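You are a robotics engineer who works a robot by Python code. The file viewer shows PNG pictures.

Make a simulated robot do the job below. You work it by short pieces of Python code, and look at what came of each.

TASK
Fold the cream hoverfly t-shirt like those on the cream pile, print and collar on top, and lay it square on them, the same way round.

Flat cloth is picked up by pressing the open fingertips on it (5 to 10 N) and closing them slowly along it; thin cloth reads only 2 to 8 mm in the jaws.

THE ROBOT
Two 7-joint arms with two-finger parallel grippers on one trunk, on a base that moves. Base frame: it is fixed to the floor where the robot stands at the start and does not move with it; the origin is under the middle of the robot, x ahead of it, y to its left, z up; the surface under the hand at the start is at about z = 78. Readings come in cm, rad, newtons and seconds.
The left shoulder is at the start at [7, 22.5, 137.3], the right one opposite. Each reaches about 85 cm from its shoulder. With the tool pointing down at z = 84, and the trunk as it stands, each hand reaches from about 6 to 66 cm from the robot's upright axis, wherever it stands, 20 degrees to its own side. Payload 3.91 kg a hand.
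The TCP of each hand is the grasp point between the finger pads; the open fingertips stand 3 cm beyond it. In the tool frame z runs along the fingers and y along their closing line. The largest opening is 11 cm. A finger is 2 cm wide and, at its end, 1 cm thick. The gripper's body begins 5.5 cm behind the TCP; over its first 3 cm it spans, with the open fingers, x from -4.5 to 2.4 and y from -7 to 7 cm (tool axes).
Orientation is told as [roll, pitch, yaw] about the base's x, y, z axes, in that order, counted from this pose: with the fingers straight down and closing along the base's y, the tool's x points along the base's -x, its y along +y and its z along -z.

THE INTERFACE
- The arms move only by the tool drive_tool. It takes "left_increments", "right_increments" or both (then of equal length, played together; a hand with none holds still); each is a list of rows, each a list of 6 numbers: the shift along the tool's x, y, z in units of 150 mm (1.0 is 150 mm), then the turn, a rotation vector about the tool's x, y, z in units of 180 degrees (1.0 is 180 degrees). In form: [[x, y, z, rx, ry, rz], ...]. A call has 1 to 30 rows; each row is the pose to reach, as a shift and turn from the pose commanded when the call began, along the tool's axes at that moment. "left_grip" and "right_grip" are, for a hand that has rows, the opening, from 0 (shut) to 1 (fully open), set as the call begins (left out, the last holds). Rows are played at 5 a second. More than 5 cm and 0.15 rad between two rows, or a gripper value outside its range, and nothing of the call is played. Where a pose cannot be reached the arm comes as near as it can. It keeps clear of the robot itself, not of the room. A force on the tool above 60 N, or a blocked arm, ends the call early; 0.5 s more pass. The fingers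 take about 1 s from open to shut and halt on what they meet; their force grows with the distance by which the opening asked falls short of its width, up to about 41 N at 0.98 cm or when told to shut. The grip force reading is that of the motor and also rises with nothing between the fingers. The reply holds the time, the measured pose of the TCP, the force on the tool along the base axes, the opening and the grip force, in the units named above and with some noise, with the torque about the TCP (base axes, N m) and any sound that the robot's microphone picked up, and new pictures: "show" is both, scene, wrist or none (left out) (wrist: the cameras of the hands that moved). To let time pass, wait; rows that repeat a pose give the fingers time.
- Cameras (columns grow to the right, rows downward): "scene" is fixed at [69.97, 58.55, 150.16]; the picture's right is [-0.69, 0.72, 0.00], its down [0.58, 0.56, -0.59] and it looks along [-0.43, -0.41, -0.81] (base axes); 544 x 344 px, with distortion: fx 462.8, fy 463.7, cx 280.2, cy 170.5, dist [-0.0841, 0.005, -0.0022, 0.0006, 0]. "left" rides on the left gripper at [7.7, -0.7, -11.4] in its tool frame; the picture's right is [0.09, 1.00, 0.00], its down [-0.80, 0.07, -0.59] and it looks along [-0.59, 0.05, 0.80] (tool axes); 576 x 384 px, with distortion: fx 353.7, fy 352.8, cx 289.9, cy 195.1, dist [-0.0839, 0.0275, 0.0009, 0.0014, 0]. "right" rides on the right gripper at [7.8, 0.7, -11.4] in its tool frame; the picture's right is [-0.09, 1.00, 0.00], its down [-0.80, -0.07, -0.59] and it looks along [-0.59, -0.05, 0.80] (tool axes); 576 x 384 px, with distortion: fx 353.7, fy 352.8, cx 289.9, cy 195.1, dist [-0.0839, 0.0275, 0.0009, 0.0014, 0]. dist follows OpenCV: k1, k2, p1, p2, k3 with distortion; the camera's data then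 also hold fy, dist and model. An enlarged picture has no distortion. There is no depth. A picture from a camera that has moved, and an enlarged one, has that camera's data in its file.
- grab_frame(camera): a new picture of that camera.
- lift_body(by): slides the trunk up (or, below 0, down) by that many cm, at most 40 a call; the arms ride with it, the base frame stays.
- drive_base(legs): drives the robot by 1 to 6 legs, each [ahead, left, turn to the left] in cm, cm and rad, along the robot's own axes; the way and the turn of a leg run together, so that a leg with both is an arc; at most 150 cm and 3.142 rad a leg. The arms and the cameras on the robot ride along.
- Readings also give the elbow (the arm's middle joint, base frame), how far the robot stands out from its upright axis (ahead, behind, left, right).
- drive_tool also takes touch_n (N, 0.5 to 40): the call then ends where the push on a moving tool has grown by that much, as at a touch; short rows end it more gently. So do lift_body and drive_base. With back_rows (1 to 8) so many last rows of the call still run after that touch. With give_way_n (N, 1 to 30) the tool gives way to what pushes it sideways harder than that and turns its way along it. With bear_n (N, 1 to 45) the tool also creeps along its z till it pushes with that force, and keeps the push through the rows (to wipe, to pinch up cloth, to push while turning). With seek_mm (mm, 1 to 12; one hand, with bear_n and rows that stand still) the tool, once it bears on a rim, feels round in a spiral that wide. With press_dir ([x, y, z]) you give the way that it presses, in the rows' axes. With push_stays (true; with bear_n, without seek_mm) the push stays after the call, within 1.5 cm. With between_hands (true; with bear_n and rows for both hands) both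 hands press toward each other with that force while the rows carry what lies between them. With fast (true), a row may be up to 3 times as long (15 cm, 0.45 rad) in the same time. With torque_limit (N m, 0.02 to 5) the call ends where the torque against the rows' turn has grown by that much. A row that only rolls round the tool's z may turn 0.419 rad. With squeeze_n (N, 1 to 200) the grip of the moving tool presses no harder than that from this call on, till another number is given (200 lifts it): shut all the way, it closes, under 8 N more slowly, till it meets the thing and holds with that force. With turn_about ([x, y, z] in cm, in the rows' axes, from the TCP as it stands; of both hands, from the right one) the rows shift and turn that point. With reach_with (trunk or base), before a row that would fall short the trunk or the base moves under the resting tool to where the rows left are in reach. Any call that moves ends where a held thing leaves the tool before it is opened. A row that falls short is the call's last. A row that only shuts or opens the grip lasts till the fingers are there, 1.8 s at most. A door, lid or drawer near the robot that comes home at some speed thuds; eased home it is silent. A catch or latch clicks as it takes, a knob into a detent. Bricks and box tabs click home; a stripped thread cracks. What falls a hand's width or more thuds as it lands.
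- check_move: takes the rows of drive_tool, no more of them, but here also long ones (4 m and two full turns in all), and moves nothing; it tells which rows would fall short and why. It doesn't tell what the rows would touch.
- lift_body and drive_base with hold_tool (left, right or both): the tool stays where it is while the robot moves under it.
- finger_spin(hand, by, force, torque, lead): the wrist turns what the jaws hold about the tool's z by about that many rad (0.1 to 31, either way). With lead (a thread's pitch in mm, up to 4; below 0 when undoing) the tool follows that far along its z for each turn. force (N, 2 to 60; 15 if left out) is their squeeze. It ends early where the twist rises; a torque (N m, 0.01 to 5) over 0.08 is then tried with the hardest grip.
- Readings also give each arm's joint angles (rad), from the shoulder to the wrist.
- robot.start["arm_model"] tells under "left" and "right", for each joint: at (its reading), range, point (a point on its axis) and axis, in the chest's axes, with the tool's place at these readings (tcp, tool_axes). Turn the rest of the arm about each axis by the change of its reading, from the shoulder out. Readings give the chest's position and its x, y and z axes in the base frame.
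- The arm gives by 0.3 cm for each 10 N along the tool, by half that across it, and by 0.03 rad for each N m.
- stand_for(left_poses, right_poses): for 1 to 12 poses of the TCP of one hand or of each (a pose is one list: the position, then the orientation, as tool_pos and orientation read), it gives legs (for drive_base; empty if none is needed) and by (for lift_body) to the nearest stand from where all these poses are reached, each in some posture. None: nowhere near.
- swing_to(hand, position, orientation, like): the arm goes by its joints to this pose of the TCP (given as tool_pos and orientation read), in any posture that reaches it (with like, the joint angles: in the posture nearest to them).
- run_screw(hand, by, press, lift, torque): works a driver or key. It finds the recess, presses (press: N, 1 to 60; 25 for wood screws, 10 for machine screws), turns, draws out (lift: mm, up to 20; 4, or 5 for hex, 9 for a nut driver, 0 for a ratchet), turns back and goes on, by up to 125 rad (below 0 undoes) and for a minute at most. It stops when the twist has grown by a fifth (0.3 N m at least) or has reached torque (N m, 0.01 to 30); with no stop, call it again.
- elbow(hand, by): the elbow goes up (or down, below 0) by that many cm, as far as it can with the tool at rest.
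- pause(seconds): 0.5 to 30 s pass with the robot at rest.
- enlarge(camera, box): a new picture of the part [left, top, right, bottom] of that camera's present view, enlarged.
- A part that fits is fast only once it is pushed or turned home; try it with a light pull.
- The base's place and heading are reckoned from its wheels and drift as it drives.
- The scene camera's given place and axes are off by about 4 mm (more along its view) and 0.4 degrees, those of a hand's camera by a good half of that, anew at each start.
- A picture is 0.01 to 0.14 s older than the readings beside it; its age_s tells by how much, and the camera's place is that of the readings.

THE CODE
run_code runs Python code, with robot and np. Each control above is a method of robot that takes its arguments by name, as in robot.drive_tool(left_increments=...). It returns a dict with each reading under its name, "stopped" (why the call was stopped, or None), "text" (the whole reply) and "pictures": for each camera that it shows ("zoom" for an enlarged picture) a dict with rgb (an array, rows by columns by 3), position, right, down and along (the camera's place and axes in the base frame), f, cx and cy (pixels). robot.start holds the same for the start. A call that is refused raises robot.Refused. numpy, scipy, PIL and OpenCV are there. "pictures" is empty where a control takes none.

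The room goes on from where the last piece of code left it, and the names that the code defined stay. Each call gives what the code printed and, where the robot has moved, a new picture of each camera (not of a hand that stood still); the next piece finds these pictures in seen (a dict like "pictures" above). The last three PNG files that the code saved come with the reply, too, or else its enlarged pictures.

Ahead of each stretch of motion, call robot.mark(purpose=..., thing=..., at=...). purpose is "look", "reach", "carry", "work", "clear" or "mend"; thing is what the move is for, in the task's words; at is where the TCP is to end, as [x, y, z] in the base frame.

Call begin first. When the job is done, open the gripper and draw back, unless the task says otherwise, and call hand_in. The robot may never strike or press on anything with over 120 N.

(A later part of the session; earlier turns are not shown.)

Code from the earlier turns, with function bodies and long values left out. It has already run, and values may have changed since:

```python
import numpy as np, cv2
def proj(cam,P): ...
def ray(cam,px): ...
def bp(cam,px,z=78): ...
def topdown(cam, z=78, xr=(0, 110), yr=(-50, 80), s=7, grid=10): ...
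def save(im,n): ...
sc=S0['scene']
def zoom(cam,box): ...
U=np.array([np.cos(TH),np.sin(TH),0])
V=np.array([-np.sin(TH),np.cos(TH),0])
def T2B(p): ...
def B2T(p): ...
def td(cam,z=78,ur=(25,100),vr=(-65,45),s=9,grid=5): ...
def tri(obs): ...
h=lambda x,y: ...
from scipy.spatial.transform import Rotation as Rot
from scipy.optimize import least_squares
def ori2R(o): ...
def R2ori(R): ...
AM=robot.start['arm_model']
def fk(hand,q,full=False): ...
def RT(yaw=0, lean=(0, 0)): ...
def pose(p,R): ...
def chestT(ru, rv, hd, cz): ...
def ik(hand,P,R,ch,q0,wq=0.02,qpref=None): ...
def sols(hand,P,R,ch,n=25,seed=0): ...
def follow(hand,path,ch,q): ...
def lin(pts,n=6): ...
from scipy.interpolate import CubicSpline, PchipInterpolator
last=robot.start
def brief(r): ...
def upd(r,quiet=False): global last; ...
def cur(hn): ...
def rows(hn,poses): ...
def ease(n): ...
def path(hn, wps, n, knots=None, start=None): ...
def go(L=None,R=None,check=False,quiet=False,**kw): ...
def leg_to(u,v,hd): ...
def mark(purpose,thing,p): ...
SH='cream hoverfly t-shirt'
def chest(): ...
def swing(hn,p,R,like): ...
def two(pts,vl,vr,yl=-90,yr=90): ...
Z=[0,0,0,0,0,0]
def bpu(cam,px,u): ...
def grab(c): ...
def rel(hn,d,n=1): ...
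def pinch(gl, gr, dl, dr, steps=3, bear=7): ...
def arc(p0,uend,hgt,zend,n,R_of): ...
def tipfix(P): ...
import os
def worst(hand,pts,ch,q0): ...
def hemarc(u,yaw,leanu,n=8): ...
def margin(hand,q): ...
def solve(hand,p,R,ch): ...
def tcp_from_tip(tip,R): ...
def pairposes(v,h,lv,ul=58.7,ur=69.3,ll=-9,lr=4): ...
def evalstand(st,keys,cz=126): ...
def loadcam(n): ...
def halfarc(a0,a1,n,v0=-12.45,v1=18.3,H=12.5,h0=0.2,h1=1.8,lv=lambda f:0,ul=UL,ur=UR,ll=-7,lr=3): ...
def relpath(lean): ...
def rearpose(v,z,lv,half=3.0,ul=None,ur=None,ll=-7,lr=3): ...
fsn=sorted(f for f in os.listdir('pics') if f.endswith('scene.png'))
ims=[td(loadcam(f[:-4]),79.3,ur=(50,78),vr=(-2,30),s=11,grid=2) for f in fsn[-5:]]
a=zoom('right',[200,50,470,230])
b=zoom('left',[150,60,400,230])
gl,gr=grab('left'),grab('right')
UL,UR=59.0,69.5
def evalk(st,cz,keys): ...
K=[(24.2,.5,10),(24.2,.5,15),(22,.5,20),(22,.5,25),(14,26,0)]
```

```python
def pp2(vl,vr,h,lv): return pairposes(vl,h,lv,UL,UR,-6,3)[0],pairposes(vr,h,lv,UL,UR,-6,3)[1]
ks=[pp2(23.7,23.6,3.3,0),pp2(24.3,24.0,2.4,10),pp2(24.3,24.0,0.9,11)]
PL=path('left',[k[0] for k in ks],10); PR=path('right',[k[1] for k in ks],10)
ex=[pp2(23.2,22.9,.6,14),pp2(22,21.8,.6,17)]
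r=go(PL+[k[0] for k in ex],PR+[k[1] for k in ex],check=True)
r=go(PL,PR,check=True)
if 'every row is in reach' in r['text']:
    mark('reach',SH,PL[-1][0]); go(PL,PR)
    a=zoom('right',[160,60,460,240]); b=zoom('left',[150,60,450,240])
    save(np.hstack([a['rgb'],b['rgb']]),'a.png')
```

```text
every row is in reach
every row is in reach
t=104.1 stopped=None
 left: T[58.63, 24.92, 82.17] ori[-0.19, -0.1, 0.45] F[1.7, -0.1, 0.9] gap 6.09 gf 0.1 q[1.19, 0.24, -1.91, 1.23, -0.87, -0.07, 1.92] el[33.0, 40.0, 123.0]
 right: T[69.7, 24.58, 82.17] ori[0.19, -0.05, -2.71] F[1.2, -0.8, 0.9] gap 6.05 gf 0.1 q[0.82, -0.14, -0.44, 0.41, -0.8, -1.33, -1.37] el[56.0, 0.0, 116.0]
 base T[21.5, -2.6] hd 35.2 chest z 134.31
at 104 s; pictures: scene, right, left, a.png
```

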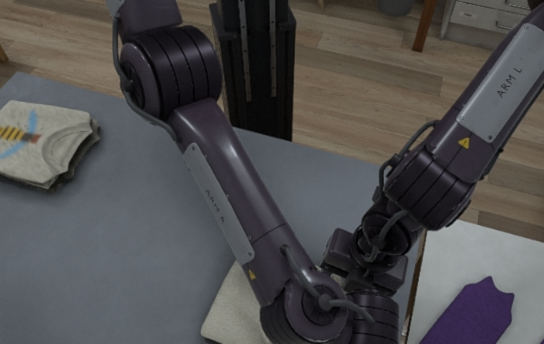

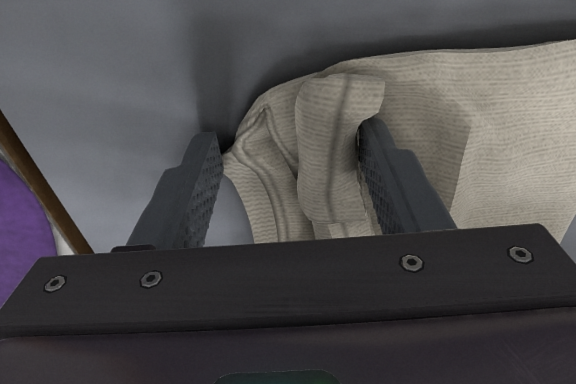

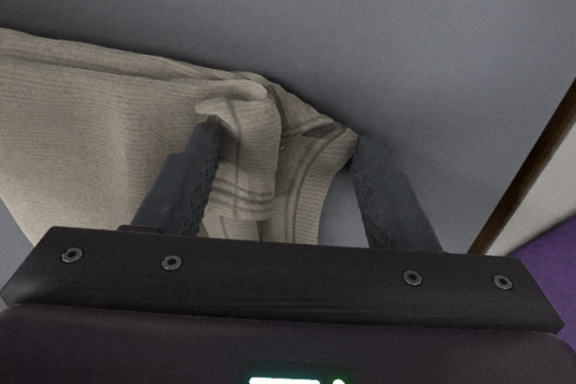

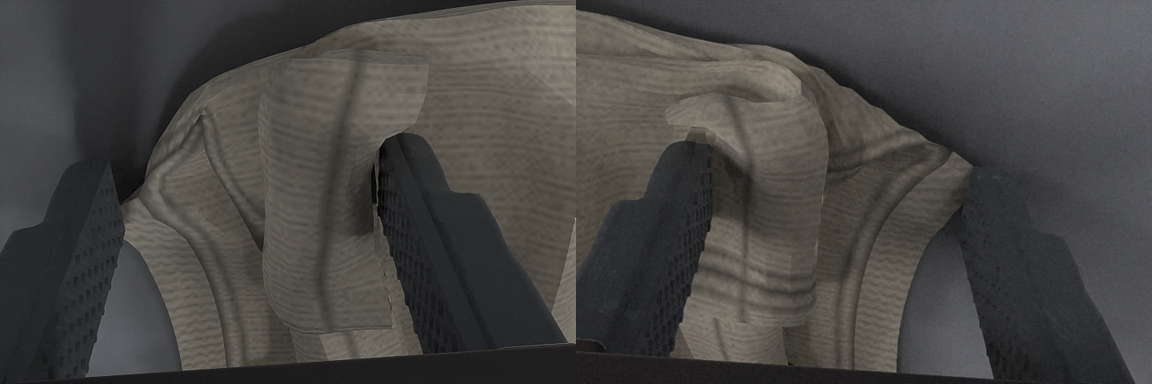

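```python
ks=[pairposes(v,h,lv,UL,UR,-6,3) for v,h,lv in ((22,.6,15),(21,5,10),(19,10,5),(16,16,0),(13,21,0),(11,25,0))]
go([k[0] for k in ks],[k[1] for k in ks],check=True)
r=upd(robot.drive_tool(left_increments=[Z]*6,right_increments=[Z]*6,bear_n=7.5))
print(r['left_moment'],r['right_moment'])
a=zoom('right',[160,60,460,240]); b=zoom('left',[150,60,450,240])
save(np.hstack([a['rgb'],b['rgb']]),'a.png')
```

```text
left hand would fall short: row 5, 6 (row 5: the arm would meet the other arm; short by 2.5 cm and 0.0 rad; the last pose is in reach with the trunk moved by -15.0 cm; with reach_with the robot looks for a place from which the rows are in reach)
right hand would fall short: row 5, 6 (row 5: joint 6 at its end (1 is at the shoulder); short by 3.6 cm and 0.0 rad; another posture of the arm reaches the last pose; with reach_with the robot looks for a place from which the rows are in reach)
t=105.6 stopped=None
 left: T[58.72, 24.85, 81.83] ori[-0.19, -0.11, 0.45] F[0.0, 1.4, 8.0] gap 6.05 gf 0.2 q[1.18, 0.23, -1.91, 1.2, -0.87, -0.07, 1.91] el[33.0, 40.0, 122.0]
 right: T[69.67, 24.51, 81.72] ori[0.18, -0.05, -2.71] F[0.7, -1.8, 8.5] gap 6.05 gf 0.1 q[0.83, -0.14, -0.45, 0.38, -0.76, -1.3, -1.4] el[56.0, 1.0, 116.0]
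 base T[21.5, -2.6] hd 35.2 chest z 134.33
[-0.29, 0.37, -0.26] [0.29, 0.6, 0.1]
at 106 s; pictures: scene, right, left, a.png
```

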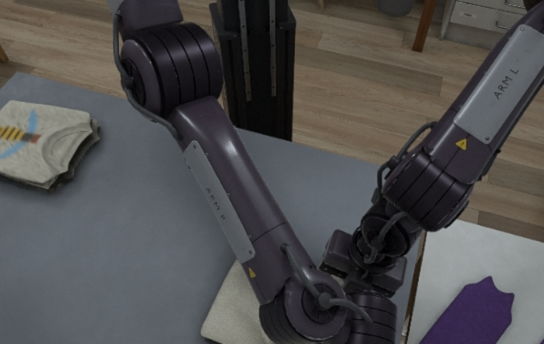

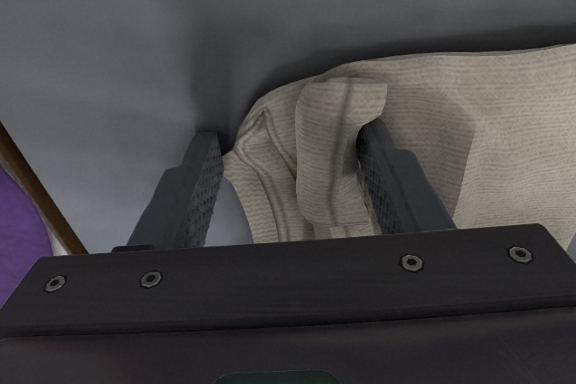

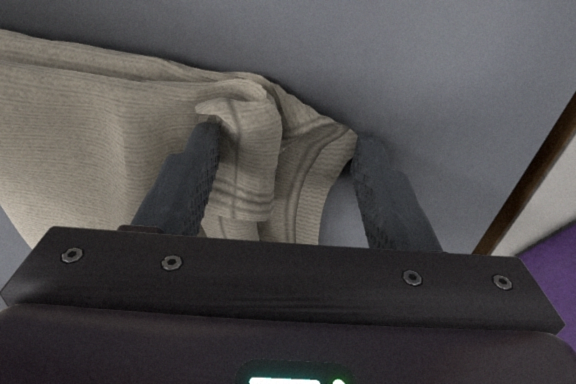

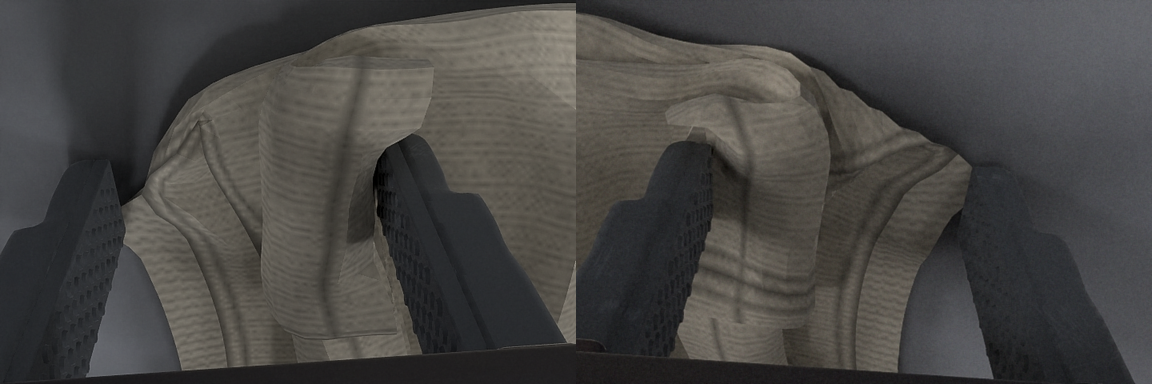

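```python
def swivel(hand,p,R,ch,q0,j=5,to=0.2,step=0.1):
    c,Rc=ch; Pl=Rc.T@(T2B(p)-c); Rl=Rc.T@R; rg=np.array(AM[hand]['range'])
    q=np.array(q0,float)
    for _ in range(3): q,e=ik(hand,T2B(p),R,ch,q)
    out=[]
    for t in np.arange(q[j],to,step):
        def f(x):
            pp,r=fk(hand,x); return np.r_[pp-Pl,30*Rot.from_matrix(r@Rl.T).as_rotvec(),10*(x[j]-t)]
        s=least_squares(f,np.clip(q,rg[:,0]+1e-4,rg[:,1]-1e-4),bounds=(rg[:,0],rg[:,1]),max_nfev=50); q=s.x
        out.append((round(float(t),1),round(float(np.linalg.norm(s.fun)),1),round(margin(hand,q),2),int(B2T(c+Rc@fk(hand,q,True)[2][3])[2])))
    return out
ch=chest(); qR=np.array(last['right_joint angles'])
for k in ((24,.45,11),(22,.6,14),(21.5,3,0),(20,8,0),(17,13,0)):
    print(k,swivel('right',*pairposes(*k,UL,UR,-6,3)[1],ch,qR,step=0.2))
```

```text
(24, 0.45, 11) [(-1.4, 0.0, 0.24, 114), (-1.2, 0.0, 0.09, 119), (-1.0, 0.9, 0.0, 120), (-0.8, 1.7, 0.0, 121), (-0.6, 2.2, 0.0, 121), (-0.4, 2.5, 0.0, 121), (-0.2, 2.6, 0.05, 121), (0.0, 2.6, 0.11, 121)]
(22, 0.6, 14) [(-1.4, 0.0, 0.26, 114), (-1.2, 0.0, 0.15, 118), (-1.0, 0.6, 0.0, 120), (-0.8, 1.4, 0.0, 120), (-0.6, 1.9, 0.0, 121), (-0.4, 2.2, 0.0, 121), (-0.2, 2.4, 0.04, 121), (-0.0, 2.4, 0.1, 121), (0.2, 2.2, 0.13, 121)]
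(21.5, 3, 0) [(-1.4, 0.0, 0.37, 109), (-1.2, 0.0, 0.24, 111), (-1.0, 0.0, 0.17, 113), (-0.8, 0.0, 0.15, 115), (-0.6, 0.0, 0.16, 117), (-0.4, 0.0, 0.19, 119), (-0.2, 0.0, 0.25, 121), (-0.0, 0.0, 0.34, 123), (0.2, 0.0, 0.45, 126)]
(20, 8, 0) [(-1.7, 0.0, 0.25, 107), (-1.5, 1.8, 0.28, 106), (-1.3, 1.6, 0.0, 111), (-1.1, 1.9, 0.0, 113), (-0.9, 1.7, 0.0, 115), (-0.7, 0.8, 0.0, 117), (-0.5, 0.0, 0.02, 119), (-0.3, 0.0, 0.11, 121), (-0.1, 0.0, 0.22, 125), (0.1, 0.0, 0.37, 128)]
(17, 13, 0) [(-1.9, 0.0, 0.12, 106), (-1.7, 1.7, 0.17, 106), (-1.5, 3.5, 0.2, 105), (-1.3, 5.4, 0.22, 105), (-1.1, 7.2, 0.25, 105), (-0.9, 9.1, 0.28, 105), (-0.7, 11.0, 0.31, 105), (-0.5, 12.8, 0.32, 105), (-0.3, 14.7, 0.32, 105), (-0.1, 16.5, 0.32, 105), (0.1, 0.0, 0.35, 133)]
at 106 s; pictures: none, as the robot has not moved
```

```python
def step_rows(hn,dv,dlean,n=2):
    _,Rr0=cur(hn); x=Rr0.T@T2B([0,dv,0])/15; rv=Rr0.T@(-np.radians(dlean)*U)/np.pi
    return [[float(a) for a in np.r_[x,rv]*k/n] for k in range(1,n+1)]
def cstep(g,dv,dlean,bear=7.5,quiet=True):
    r=upd(robot.drive_tool(left_increments=step_rows('left',dv,dlean),right_increments=step_rows('right',dv,dlean),left_grip=g,right_grip=g,bear_n=bear,turn_about=None) if False else robot.drive_tool(left_increments=step_rows('left',dv,dlean),right_increments=step_rows('right',dv,dlean),left_grip=g,right_grip=g,bear_n=bear),quiet=quiet)
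    print(r['time'],r['left_finger_gap'],r['right_finger_gap'],B2T(r['left_tool_pos']).round(2),B2T(r['right_tool_pos']).round(2),r['left_contact_force'][2],r['right_contact_force'][2],r['stopped'])
mark('work',SH,[64,22.5,81.8])
for g in (0.46,0.37,0.28): cstep(g,-0.4,1.3)
a=zoom('right',[160,60,460,240]); b=zoom('left',[150,60,450,240])
save(np.hstack([a['rgb'],b['rgb']]),'a.png')
```

```text
106.9 5.08 5.08 [58.72 24.52 81.81] [69.63 24.36 81.69] 6.0 6.6 None
107.9 4.09 4.09 [58.77 24.07 81.81] [69.64 23.89 81.66] 6.0 6.4 None
108.9 3.18 3.11 [58.76 23.74 81.84] [69.65 23.42 81.59] 6.6 6.6 None
at 109 s; pictures: scene, right, left, a.png
```

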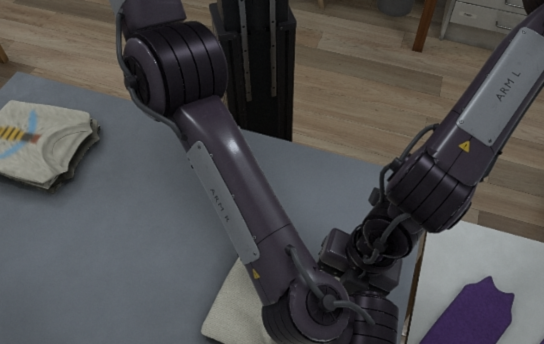

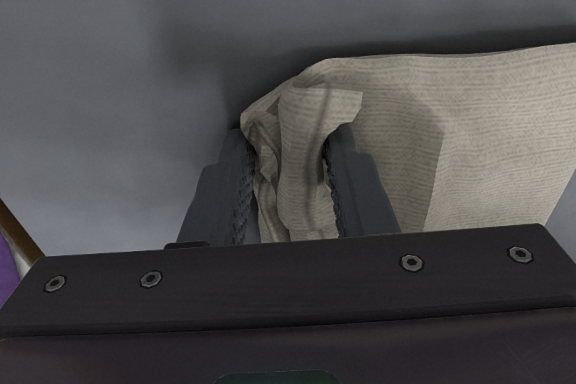

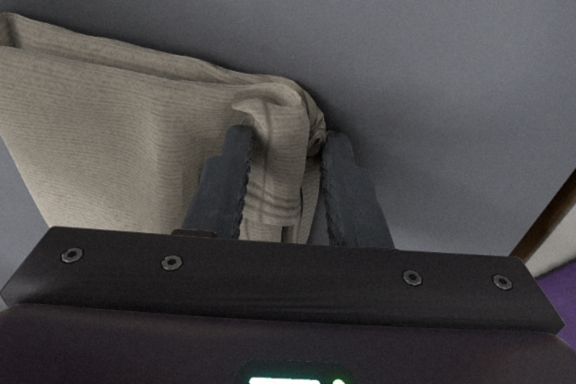

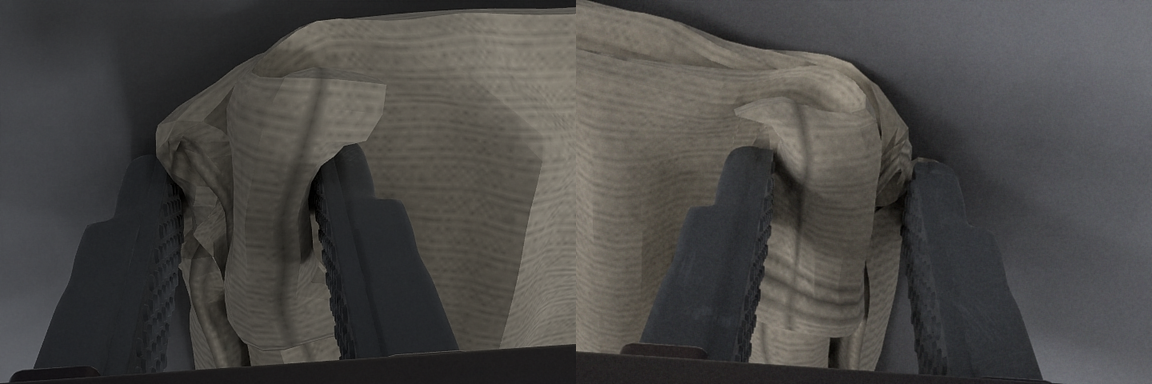

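```python
cstep(0.19,-0.4,1.0)
cstep(0.0,-0.4,0.0)
r=upd(robot.drive_tool(left_increments=[Z]*2,right_increments=[Z]*2))
a=zoom('right',[160,40,460,240]); b=zoom('left',[150,40,450,240])
save(np.hstack([a['rgb'],b['rgb']]),'a.png')
```

```text
110.4 2.06 1.89 [58.79 23.3  82.08] [69.71 22.84 81.66] 5.3 3.8 stopped in row 2 (right hand): the held thing left the tool; the commanded pose is now the measured one
112.2 1.05 1.01 [58.84 22.86 82.26] [69.67 22.45 81.79] 9.4 11.5 None
t=112.7 stopped=None
 left: T[58.85, 22.85, 82.26] ori[-0.28, -0.12, 0.46] F[1.7, -0.0, 9.6] gap 1.05 gf 39.6 q[1.15, 0.25, -1.87, 1.21, -0.85, -0.02, 1.9] el[33.0, 40.0, 122.0]
 right: T[69.69, 22.46, 81.79] ori[0.28, -0.04, -2.71] F[0.1, -2.1, 11.3] gap 1.01 gf 40.2 q[0.84, -0.14, -0.46, 0.35, -0.8, -1.38, -1.37] el[56.0, 1.0, 116.0]
 base T[21.5, -2.6] hd 35.2 chest z 134.31
at 113 s; pictures: scene, right, left, a.png
```

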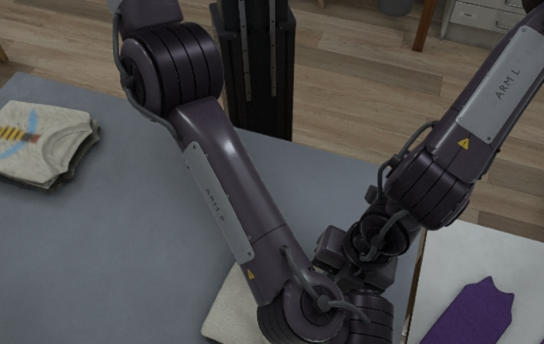

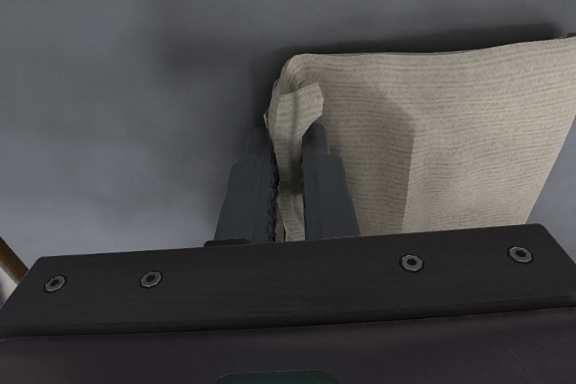

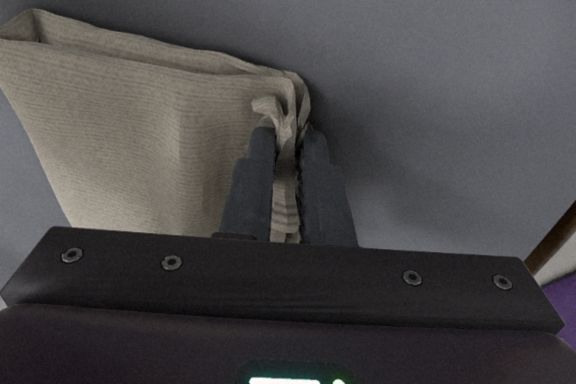

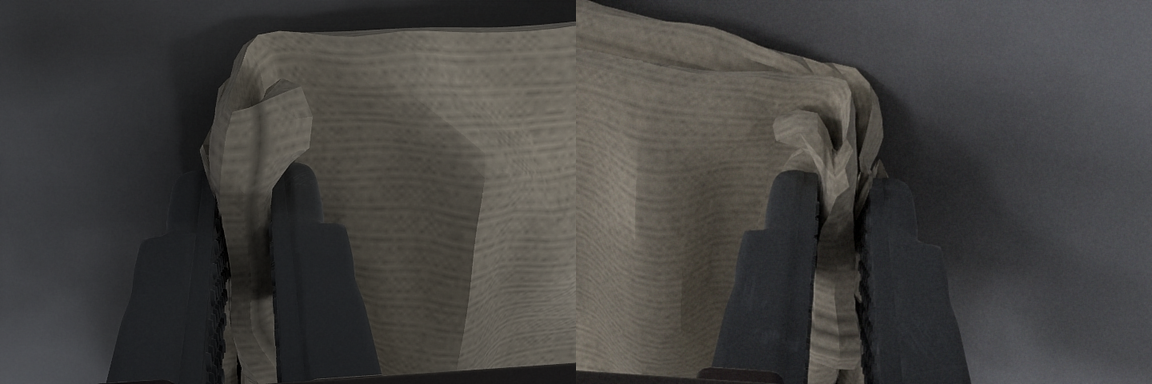

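```python
mark('carry',SH,[64,21.3,84.6])
ks=[pairposes(21.8,2.0,9,UL,UR,-6,3),pairposes(21.3,3.3,-1,UL,UR,-6,3)]
go(path('left',[k[0] for k in ks],6),path('right',[k[1] for k in ks],6))
r=upd(robot.elbow(hand='right',by=18)); print(r['text'][:200])
a=zoom('right',[130,20,490,240]); b=zoom('left',[100,20,460,240])
save(np.hstack([a['rgb'],b['rgb']]),'a.png')
```

```text
t=115.1 stopped=None
 left: T[58.69, 21.15, 84.16] ori[0.02, -0.1, 0.43] F[1.6, 0.1, 0.3] gap 0.98 gf 35.9 q[1.21, 0.11, -1.91, 1.3, -1.03, -0.32, 2.12] el[36.0, 37.0, 123.0]
 right: T[69.61, 21.21, 84.1] ori[-0.02, -0.05, -2.7] F[0.9, -0.6, -0.3] gap 0.94 gf 37.8 q[0.57, 0.02, -0.31, 0.91, -1.18, -1.31, -1.11] el[55.0, -7.0, 110.0]
 base T[21.5, -2.6] hd 35.2 chest z 134.31
t=118.0 stopped=None
 left: T[58.67, 21.15, 84.14] ori[0.02, -0.1, 0.43] F[1.4, 0.1, 1.3] gap 0.98 gf 37.2 q[1.21, 0.11, -1.91, 1.3, -1.03, -0.32, 2.12] el[36.0, 37.0, 123.0]
 right: T[69.62, 21.26, 84.18] ori[-0.02, -0.05, -2.7] F[-0.5, -1.4, 0.0] gap 0.94 gf 38.3 q[1.42, 0.12, -2.27, 1.05, -0.83, 0.24, 0.1] el[65.0, -2.0, 129.0]
 base T[21.5, -2.6] hd 35.2 chest z 134.31
time: 118.0
left_tool_pos: [44.16, 44.04, 84.14]
left_orientation: [0.021, -0.101, 0.431]
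left_contact_force: [1.2, 0.7, 1.3]
left_moment: [-0.15, 0.15, -0.05]
left_finger_gap: 0.98
left_grasp_force:
at 118 s; pictures: scene, right, left, a.png
```

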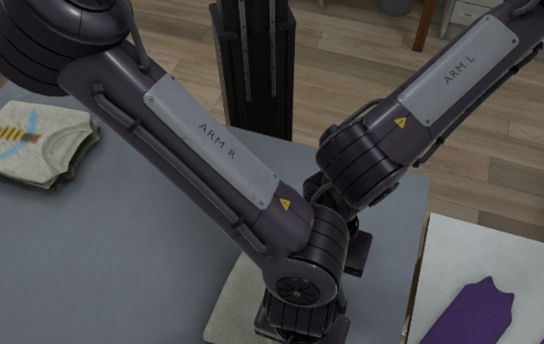

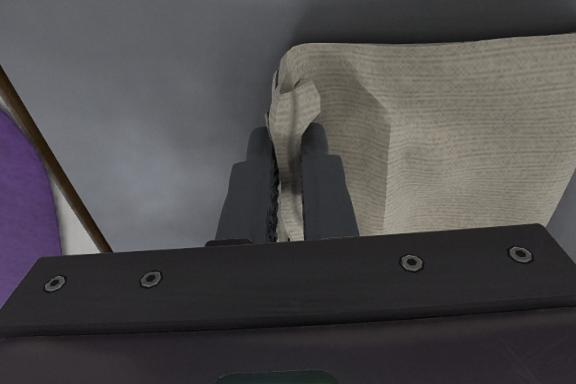

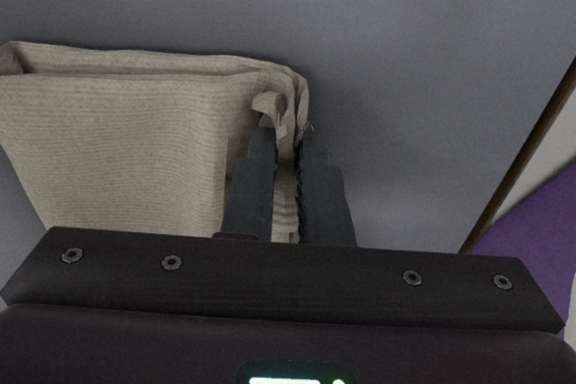

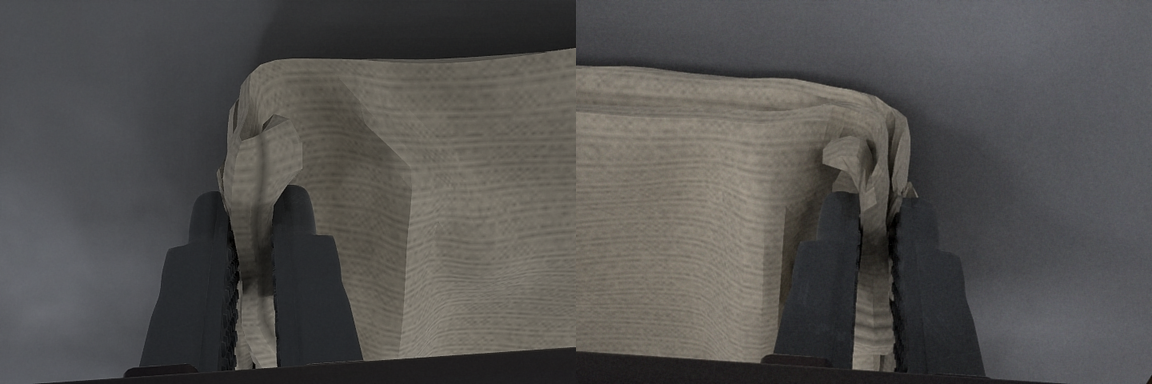

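```python
SP=10.5
def pairgen(c,psi,lv=0,ll=6,lr=3,sp=SP):
    # c: centre of the two fingertips (table axes); psi: turn about z from the pick (deg); lv: lean toward table +v after the turn
    Rz=Rot.from_euler('z',np.radians(psi)).as_matrix()
    Lv=Rot.from_rotvec(-np.radians(lv)*(Rot.from_euler('z',np.radians(psi+180)).as_matrix()@U)).as_matrix()
    out=[]
    for sgn,R in ((-1,RT(0,(-ll,0))),(1,RT(180,(lr,0)))):
        Rn=Lv@Rz@R; tip=np.array(c,float)+B2T(Rz@U)*sgn*sp/2
        out.append((tcp_from_tip(tip,Rn),Rn))
    return out
def evalp(st,cz,keys):
    ch=chestT(*st,cz); s=''
    for k in keys:
        l,r_=pairgen(*k); ql,el=solve('left',*l,ch); qr,er=solve('right',*r_,ch)
        f=lambda h,q,e:('x' if e>0.1 else ('d' if q[5]<-1.0 else str(min(9,int(margin(h,q)*20)))))
        s+=' '+f('left',ql,el)+f('right',qr,er)
    return s
K=[([49.5,-53,102],-177,0,4,5),([49.2,-45,93],-177,10,4,5),([48.7,-36.5,84.5],-177,25,4,5),([48.3,-27,84.5],-177,0,4,5),([48.3,-27,92],-177,0,4,5)]
for st in ((6,-22,-35),(4,-28,-30),(8,-18,-40),(8,-24,-45),(4,-22,-30),(10,-16,-48)):
    print(st,evalp(st,134,K))
```

```text
(6, -22, -35)  45 74 9d 72 52
(4, -28, -30)  45 73 9d 70 50
(8, -18, -40)  45 74 9d 73 53
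(8, -24, -45)  45 73 9d 90 5x
(4, -22, -30)  45 64 9d 74 53
(10, -16, -48)  44 73 9d 8d 52
at 118 s; pictures: none, as the robot has not moved
```

```python
UC=(UL+UR)/2
def seqpath(keys,n,knots=None):
    # keys: rows of [u,v,z,psi,lv,ll,lr]
    K=np.array(keys,float)
    if knots is None:
        d=np.maximum(np.linalg.norm(np.diff(K[:,:3],axis=0),axis=1),np.abs(np.diff(K[:,3]))*0.3); knots=np.r_[0,np.cumsum(d)]/d.sum()
    X=PchipInterpolator(knots,K)(np.clip(ease(n),0,1))
    P=[pairgen(x[:3],*x[3:]) for x in X]
    return [p[0] for p in P],[p[1] for p in P]
k1=[[UC,21.25,81.3,0,0,6,3],[UC,19.5,89,0,0,6,3],[UC,17,97,0,0,6,3],[UC,17,102,-8,0,6,4]]
k2=[[UC,17,102,-8,0,6,4],[66,22,102.5,-55,0,6,6],[67.3,27.2,102.5,-107,0,5,5]]
PL,PR=seqpath(k1,14); PL2,PR2=seqpath(k2,20)
r=go(PL[1::2]+PL2,PR[1::2]+PR2,check=True)
r=go(PL,PR,check=True)
if 'every row is in reach' in r['text']:
    mark('carry',SH,PL[-1][0]); go(PL,PR)
```

```text
every row is in reach
every row is in reach
t=121.9 stopped=None
 left: T[58.78, 17.77, 105.03] ori[0.0, -0.1, 0.3] F[1.4, -0.1, -0.3] gap 0.94 gf 36.4 q[1.74, 0.13, -1.84, 1.71, -1.23, 0.05, 2.41] el[37.0, 39.0, 139.0]
 right: T[69.69, 16.13, 104.94] ori[0.0, -0.07, -2.84] F[0.3, -0.6, -0.3] gap 0.94 gf 38.1 q[1.84, 0.48, -2.05, 1.61, -1.19, 0.29, 0.3] el[69.0, -12.0, 141.0]
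 base T[21.5, -2.6] hd 35.2 chest z 134.3
at 122 s; pictures: scene, right, left
```

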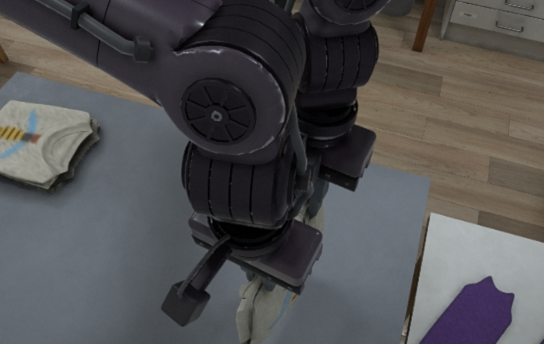

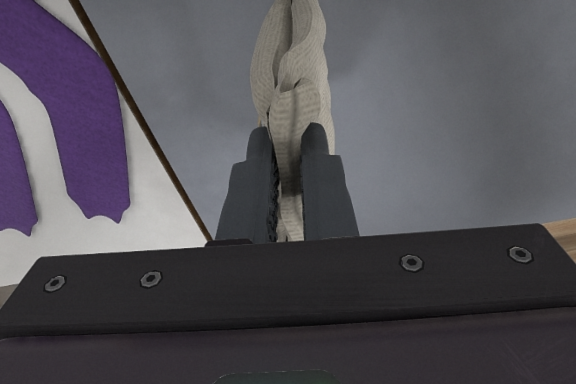

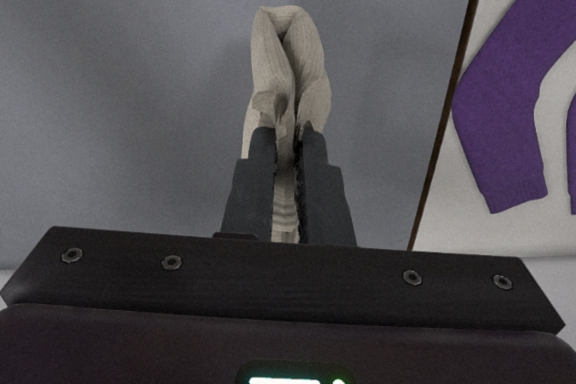

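```python
mark('carry',SH,[49.5,-52,105.5])
go(PL2,PR2)
gs=grab('scene')
```

```text
t=127.3 stopped=None
 left: T[69.01, 32.46, 105.52] ori[0.0, -0.08, -1.43] F[1.3, -0.6, -1.2] gap 0.84 gf 30.5 q[1.84, -0.08, -2.3, 0.97, -1.03, 0.7, 0.23] el[40.0, 33.0, 141.0]
 right: T[65.77, 21.89, 105.51] ori[-0.0, -0.09, 1.71] F[0.3, -0.6, 0.6] gap 0.91 gf 37.4 q[1.75, 0.37, -1.89, 1.62, -1.24, 0.1, 2.16] el[68.0, -8.0, 139.0]
 base T[21.5, -2.6] hd 35.2 chest z 134.4
at 127 s; pictures: scene, right, left
```

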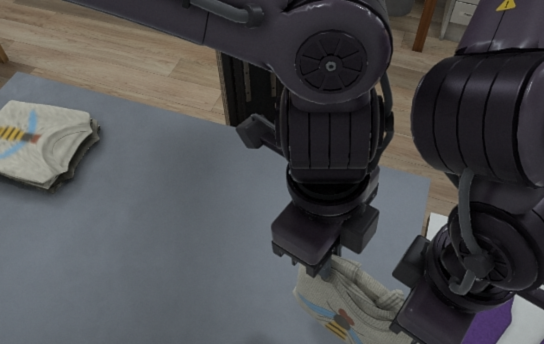

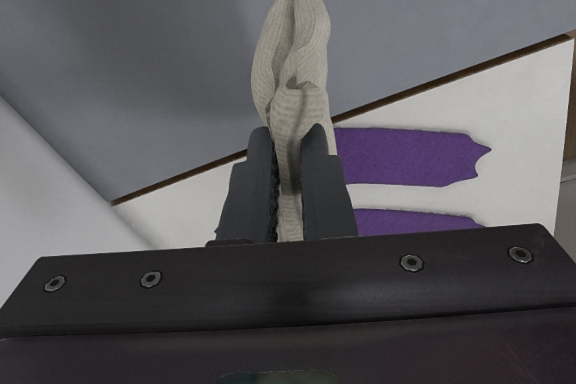

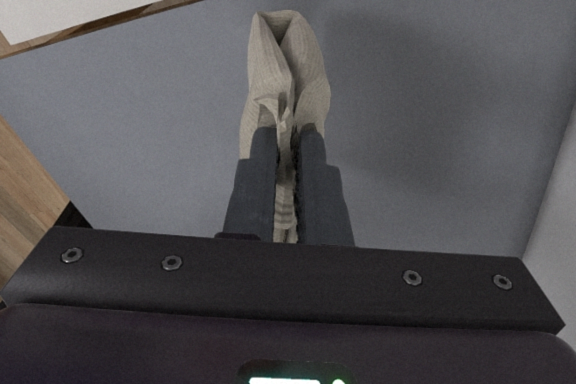

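```python
a=zoom('scene',[270,235,440,344]); save(cv2.resize(a['rgb'],None,fx=2,fy=2,interpolation=cv2.INTER_CUBIC),'a.png')
a=zoom('right',[170,0,410,160]); b=zoom('left',[170,0,410,160])
save(np.hstack([a['rgb'],b['rgb']]),'b.png')
```

```text
at 128 s; pictures: a.png, b.png
```

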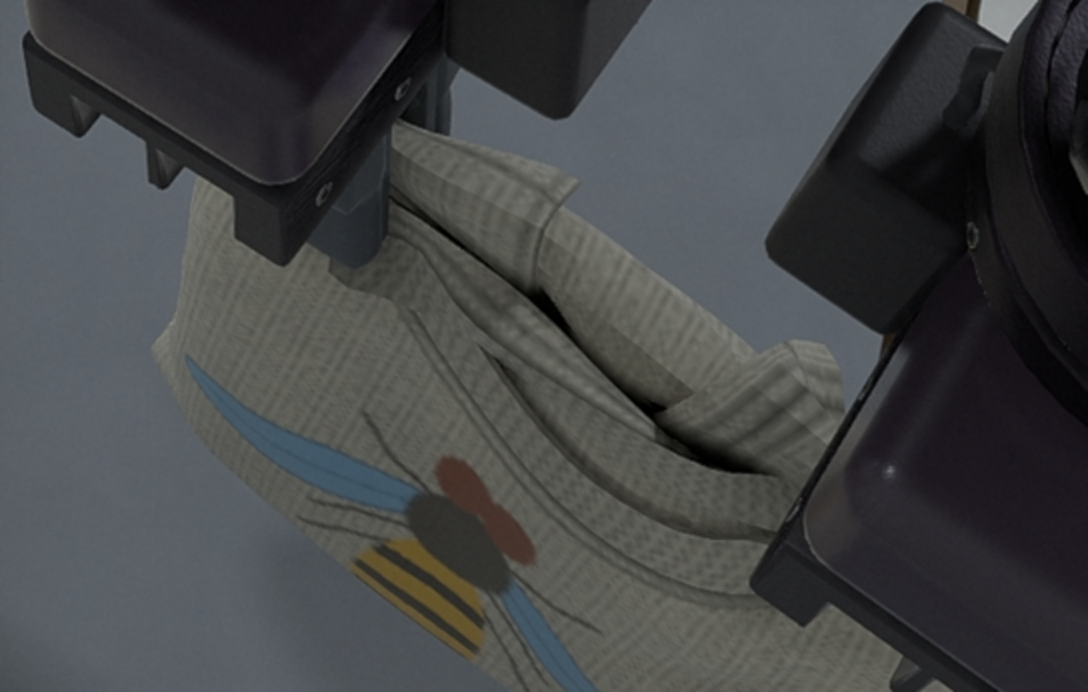

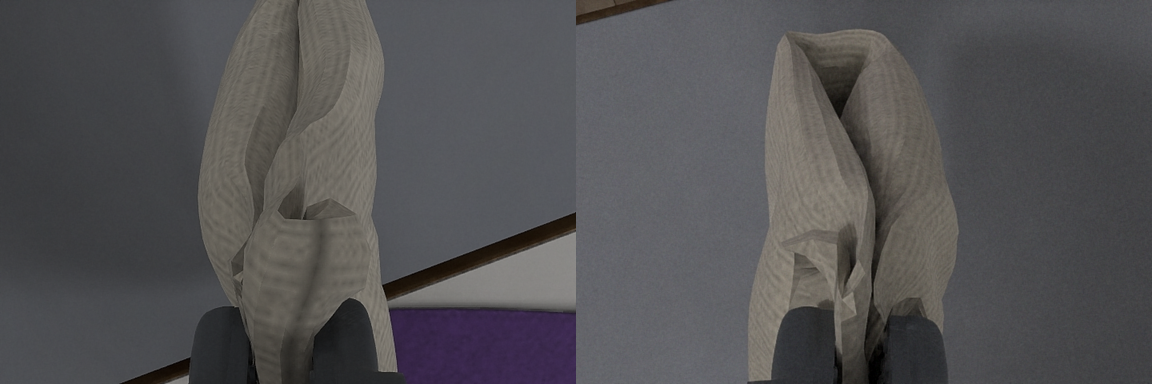

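```python
mark('carry',SH,[49.5,-52,105.5])
r=upd(robot.drive_base(legs=[leg_to(6,-19.5,-35)],touch_n=20))
```

```text
t=138.0 stopped=None
 left: T[53.07, -53.77, 105.51] ori[0.0, -0.08, -2.68] F[0.2, -0.3, -0.5] gap 0.73 gf 27.3 q[1.84, -0.08, -2.3, 0.97, -1.03, 0.7, 0.23] el[45.0, -26.0, 141.0]
 right: T[42.0, -53.95, 105.49] ori[-0.0, -0.08, 0.45] F[0.2, -0.6, 0.6] gap 0.91 gf 36.2 q[1.75, 0.37, -1.89, 1.62, -1.24, 0.1, 2.16] el[14.0, -66.0, 139.0]
 base T[5.6, -19.0] hd -36.9 chest z 134.4
at 138 s; pictures: scene, right, left
```

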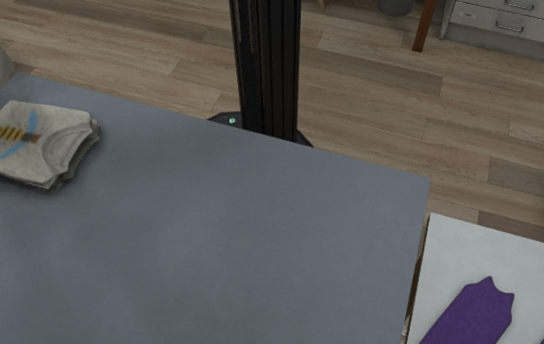

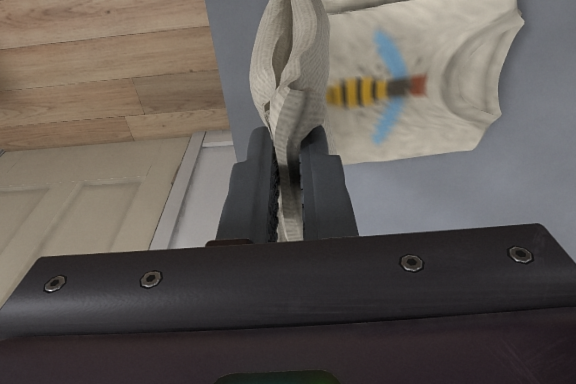

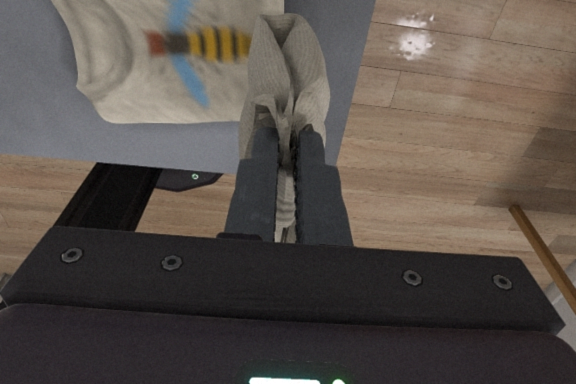

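```python
H4=dict(seen); cl,cr=H4['left'],H4['right']
print(last['time'],last['left_finger_gap'],last['right_finger_gap'])
for n,a,b in [('head',(156,45),(419,85)),('thorax',(177,44),(399,88)),('tip',(77,85),(524,22))]:
    p,r=tri([(cl,a),(cr,b)]); print(n,B2T(p).round(2),r)
save(np.vstack([td(cl,81.7,ur=(35,63),vr=(-60,-25),s=18,grid=2),td(cr,81.7,ur=(35,63),vr=(-60,-25),s=18,grid=2)]),'a.png')
```

```text
138.0 0.73 0.91
head [ 49.44 -40.96  81.56] [0.02, 0.02]
thorax [ 49.68 -43.    81.49] [0.01, 0.01]
tip [ 43.93 -31.18  80.42] [0.02, 0.02]
at 138 s; pictures: a.png
```

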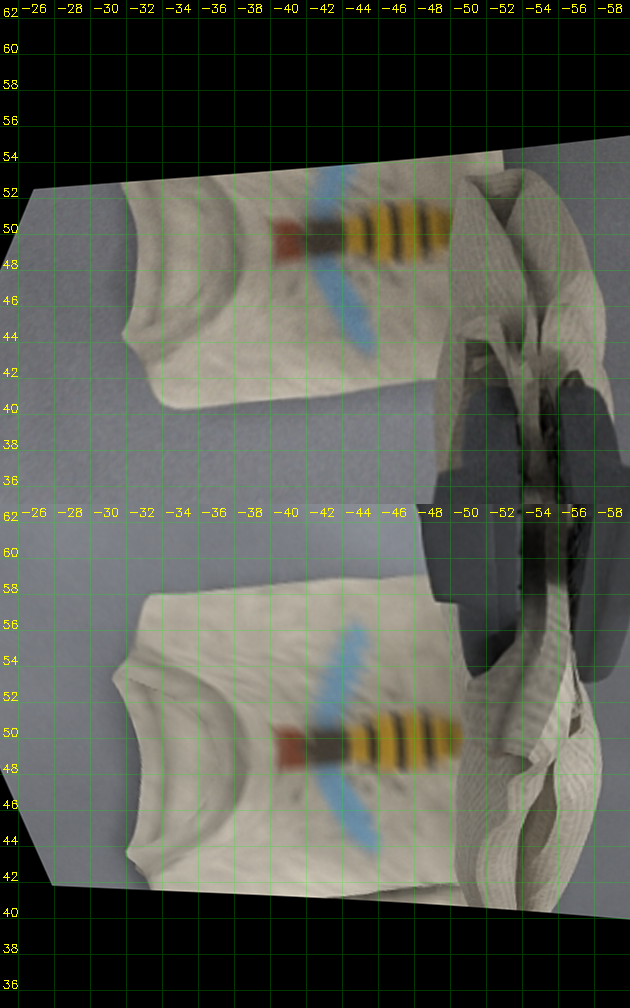

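```python
za=zoom('scene',[0,0,110,110]); zl=zoom('left',[200,0,380,160]); zr_=zoom('right',[200,0,380,160])
save(cv2.resize(za['rgb'],None,fx=1.6,fy=1.6,interpolation=cv2.INTER_CUBIC),'a.png')
save(np.hstack([zl['rgb'],zr_['rgb']]),'b.png')
for z in (83,84.5,86): print(z,B2T(bp(cl,[(257,15),(299,13)],z)).round(1).tolist(),B2T(bp(cr,[(290,0)],z)).round(1).tolist())
print(B2T(cl['position']),B2T(cr['position']))
def bpv(cam,px,v):
    d=B2T(ray(cam,px)); c=B2T(cam['position']); t=(v-c[1])/d[:,1]; return c+d*t[:,None]
print(bpv(H4['scene'],[(15,68),(0,88),(0,45)],-52.5).round(1))
```

```text
83 [[53.4, -50.7, 83.0], [54.0, -54.3, 83.0]] [[40.2, -53.7, 83.0]]
84.5 [[53.8, -50.8, 84.5], [54.3, -54.3, 84.5]] [[39.9, -53.7, 84.5]]
86 [[54.2, -50.9, 86.0], [54.7, -54.2, 86.0]] [[39.6, -53.7, 86.0]]
[ 61.79799516 -52.98843547 116.23      ] [ 33.27614667 -53.40921889 116.02      ]
[[ 37.  -52.5  87.2]
 [ 42.5 -52.5  86.5]
 [ 37.4 -52.5  93.6]]
at 138 s; pictures: a.png, b.png
```

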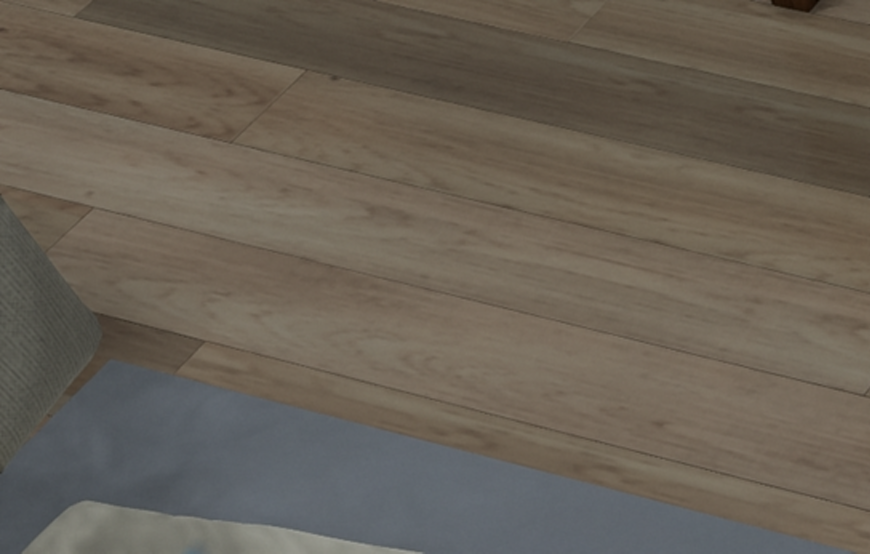

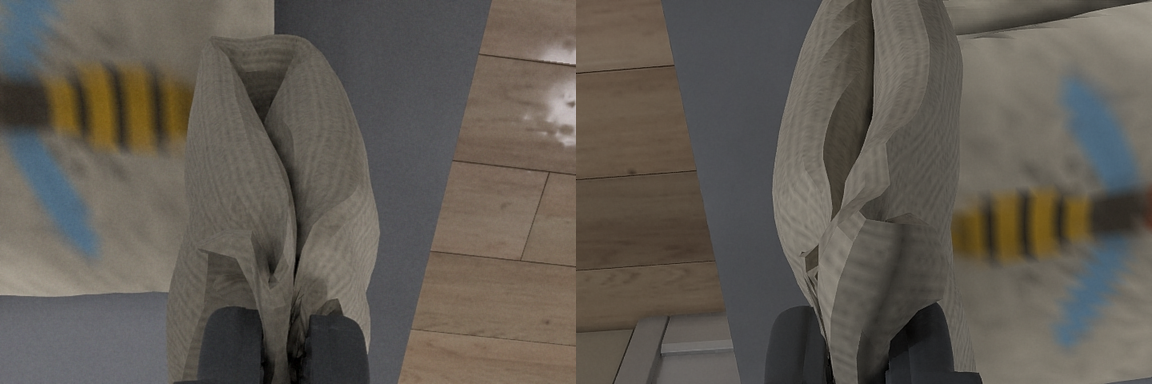

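```python
def pairgen2(c,psi,lv,tilt,ll=5,lr=5,sp=10.4):
    P=pairgen(c,psi,0,ll,lr,sp); c=np.array(c,float)
    Rz=Rot.from_euler('z',np.radians(psi+180)).as_matrix()
    M=Rot.from_rotvec(-np.radians(lv)*(Rz@U)).as_matrix()@Rot.from_rotvec(-np.radians(tilt)*(Rz@V)).as_matrix()
    return [(c+B2T(M@T2B(p-c)),M@R) for p,R in P]
def seq2(keys,n,knots=None):
    K=np.array(keys,float)
    if knots is None:
        d=np.maximum(np.linalg.norm(np.diff(K[:,:3],axis=0),axis=1),np.abs(np.diff(K[:,3:],axis=0)).max(1)*0.2); knots=np.r_[0,np.cumsum(d)]/d.sum()
    X=PchipInterpolator(knots,K)(np.clip(ease(n),0,1)); P=[pairgen2(x[:3],*x[3:]) for x in X]
    return [p[0] for p in P],[p[1] for p in P]
uc=lambda v:49.6-(v+42.1)*np.tan(np.radians(3.5))
k0=[47.53,-53.86,102.5,-179.1,0,0]
print([np.round(x[0],2) for x in pairgen2(k0[:3],*k0[3:])],cur('left')[0].round(2),cur('right')[0].round(2))
ka=[k0,[50.0,-53.6,100.6,-176.8,0,5.5],[uc(-53),-52.8,98.4,-176.5,0,6],[uc(-49.5),-49.5,96,-175.3,2,5.6],[uc(-45),-45,92.8,-173.3,6,4.5]]
kb=[ka[-1],[uc(-39.7),-39.7,87.6,-171.5,11,2.3],[uc(-36.8),-36.8,83.9,-170.7,15,0]]
PLa,PRa=seq2(ka,15); PLb,PRb=seq2(kb,11)
r=go(PLa+PLb,PRa+PRb,check=True)
if 'every row is in reach' in r['text']:
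    mark('carry',SH,[49.3,-36.5,86.8]); go(PLa,PRa)
    gs=grab('scene'); za=zoom('scene',[0,60,160,200]); save(cv2.resize(za['rgb'],None,fx=1.6,fy=1.6,interpolation=cv2.INTER_CUBIC),'a.png')
```

```text
[array([ 52.99, -53.77, 105.49]), array([ 42.07, -53.95, 105.49])] [ 53.07 -53.77 105.51] [ 42.   -53.95 105.49]
every row is in reach
t=141.9 stopped=None
 left: T[54.93, -43.95, 96.19] ori[0.1, -0.01, -2.58] F[-0.1, -1.5, -0.1] gap 0.73 gf 27.1 q[1.69, 0.34, -2.18, 1.41, -0.92, 0.17, 0.3] el[52.0, -16.0, 137.0]
 right: T[44.15, -45.25, 95.34] ori[-0.11, -0.17, 0.57] F[0.5, -0.7, 0.0] gap 0.91 gf 36.1 q[1.55, 0.12, -1.98, 1.54, -1.09, -0.2, 2.22] el[20.0, -61.0, 133.0]
 base T[5.6, -19.0] hd -36.9 chest z 134.45
at 142 s; pictures: scene, right, left, a.png
```

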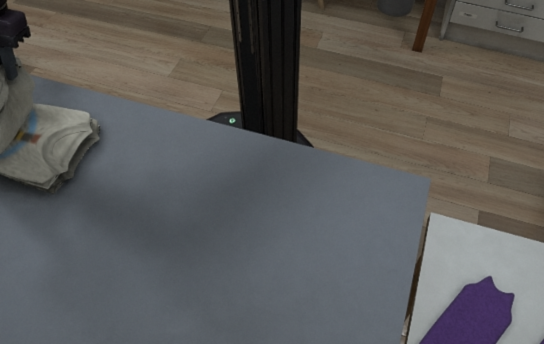

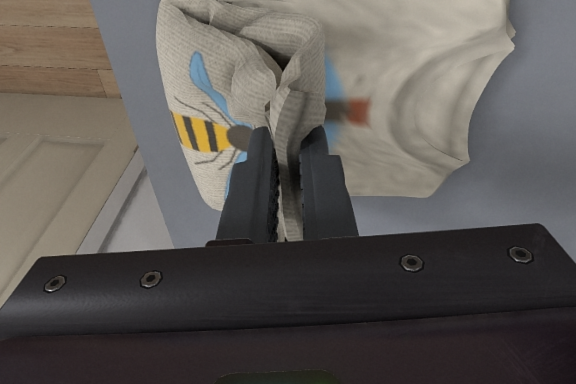

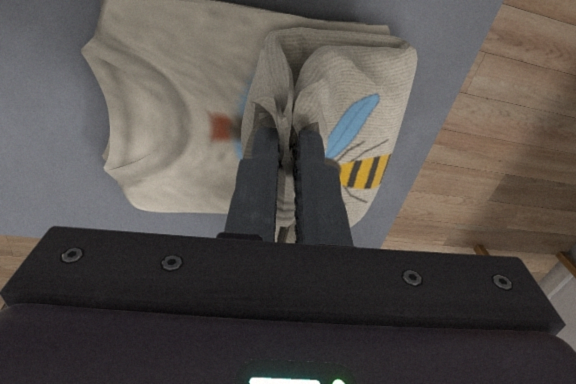

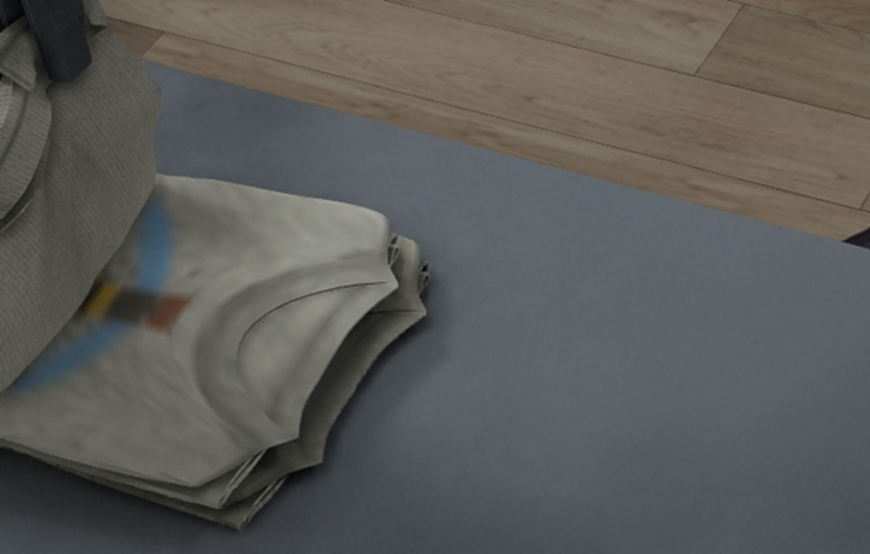

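```python
H5=dict(seen)
save(np.hstack([td(H5['left'],83,ur=(36,64),vr=(-58,-27),s=17,grid=2),td(H5['right'],83,ur=(36,64),vr=(-58,-27),s=17,grid=2)]),'a.png')
print('pile far-side fold corner',B2T(bp(H5['left'],[(387,26),(104,0)],81.0)).round(1).tolist())
print('packet far corner',[B2T(bp(H5['left'],[(416,50)],z)).round(1).tolist() for z in (82,83,84)])
print(B2T(tri([(H5['left'],(416,52)),(H5['right'],(212,208))])[0]).round(1),B2T(tri([(H5['left'],(378,96)),(H5['right'],(226,200))])[0]).round(1))
```

```text
pile far-side fold corner [[59.2, -51.9, 81.0], [57.4, -32.5, 81.0]]
packet far corner [[[58.2, -54.2, 82.0]], [[58.4, -53.7, 83.0]], [[58.6, -53.2, 84.0]]]
[ 58.6 -52.9  84.7] [ 55.7 -50.9  86.1]
at 142 s; pictures: a.png
```

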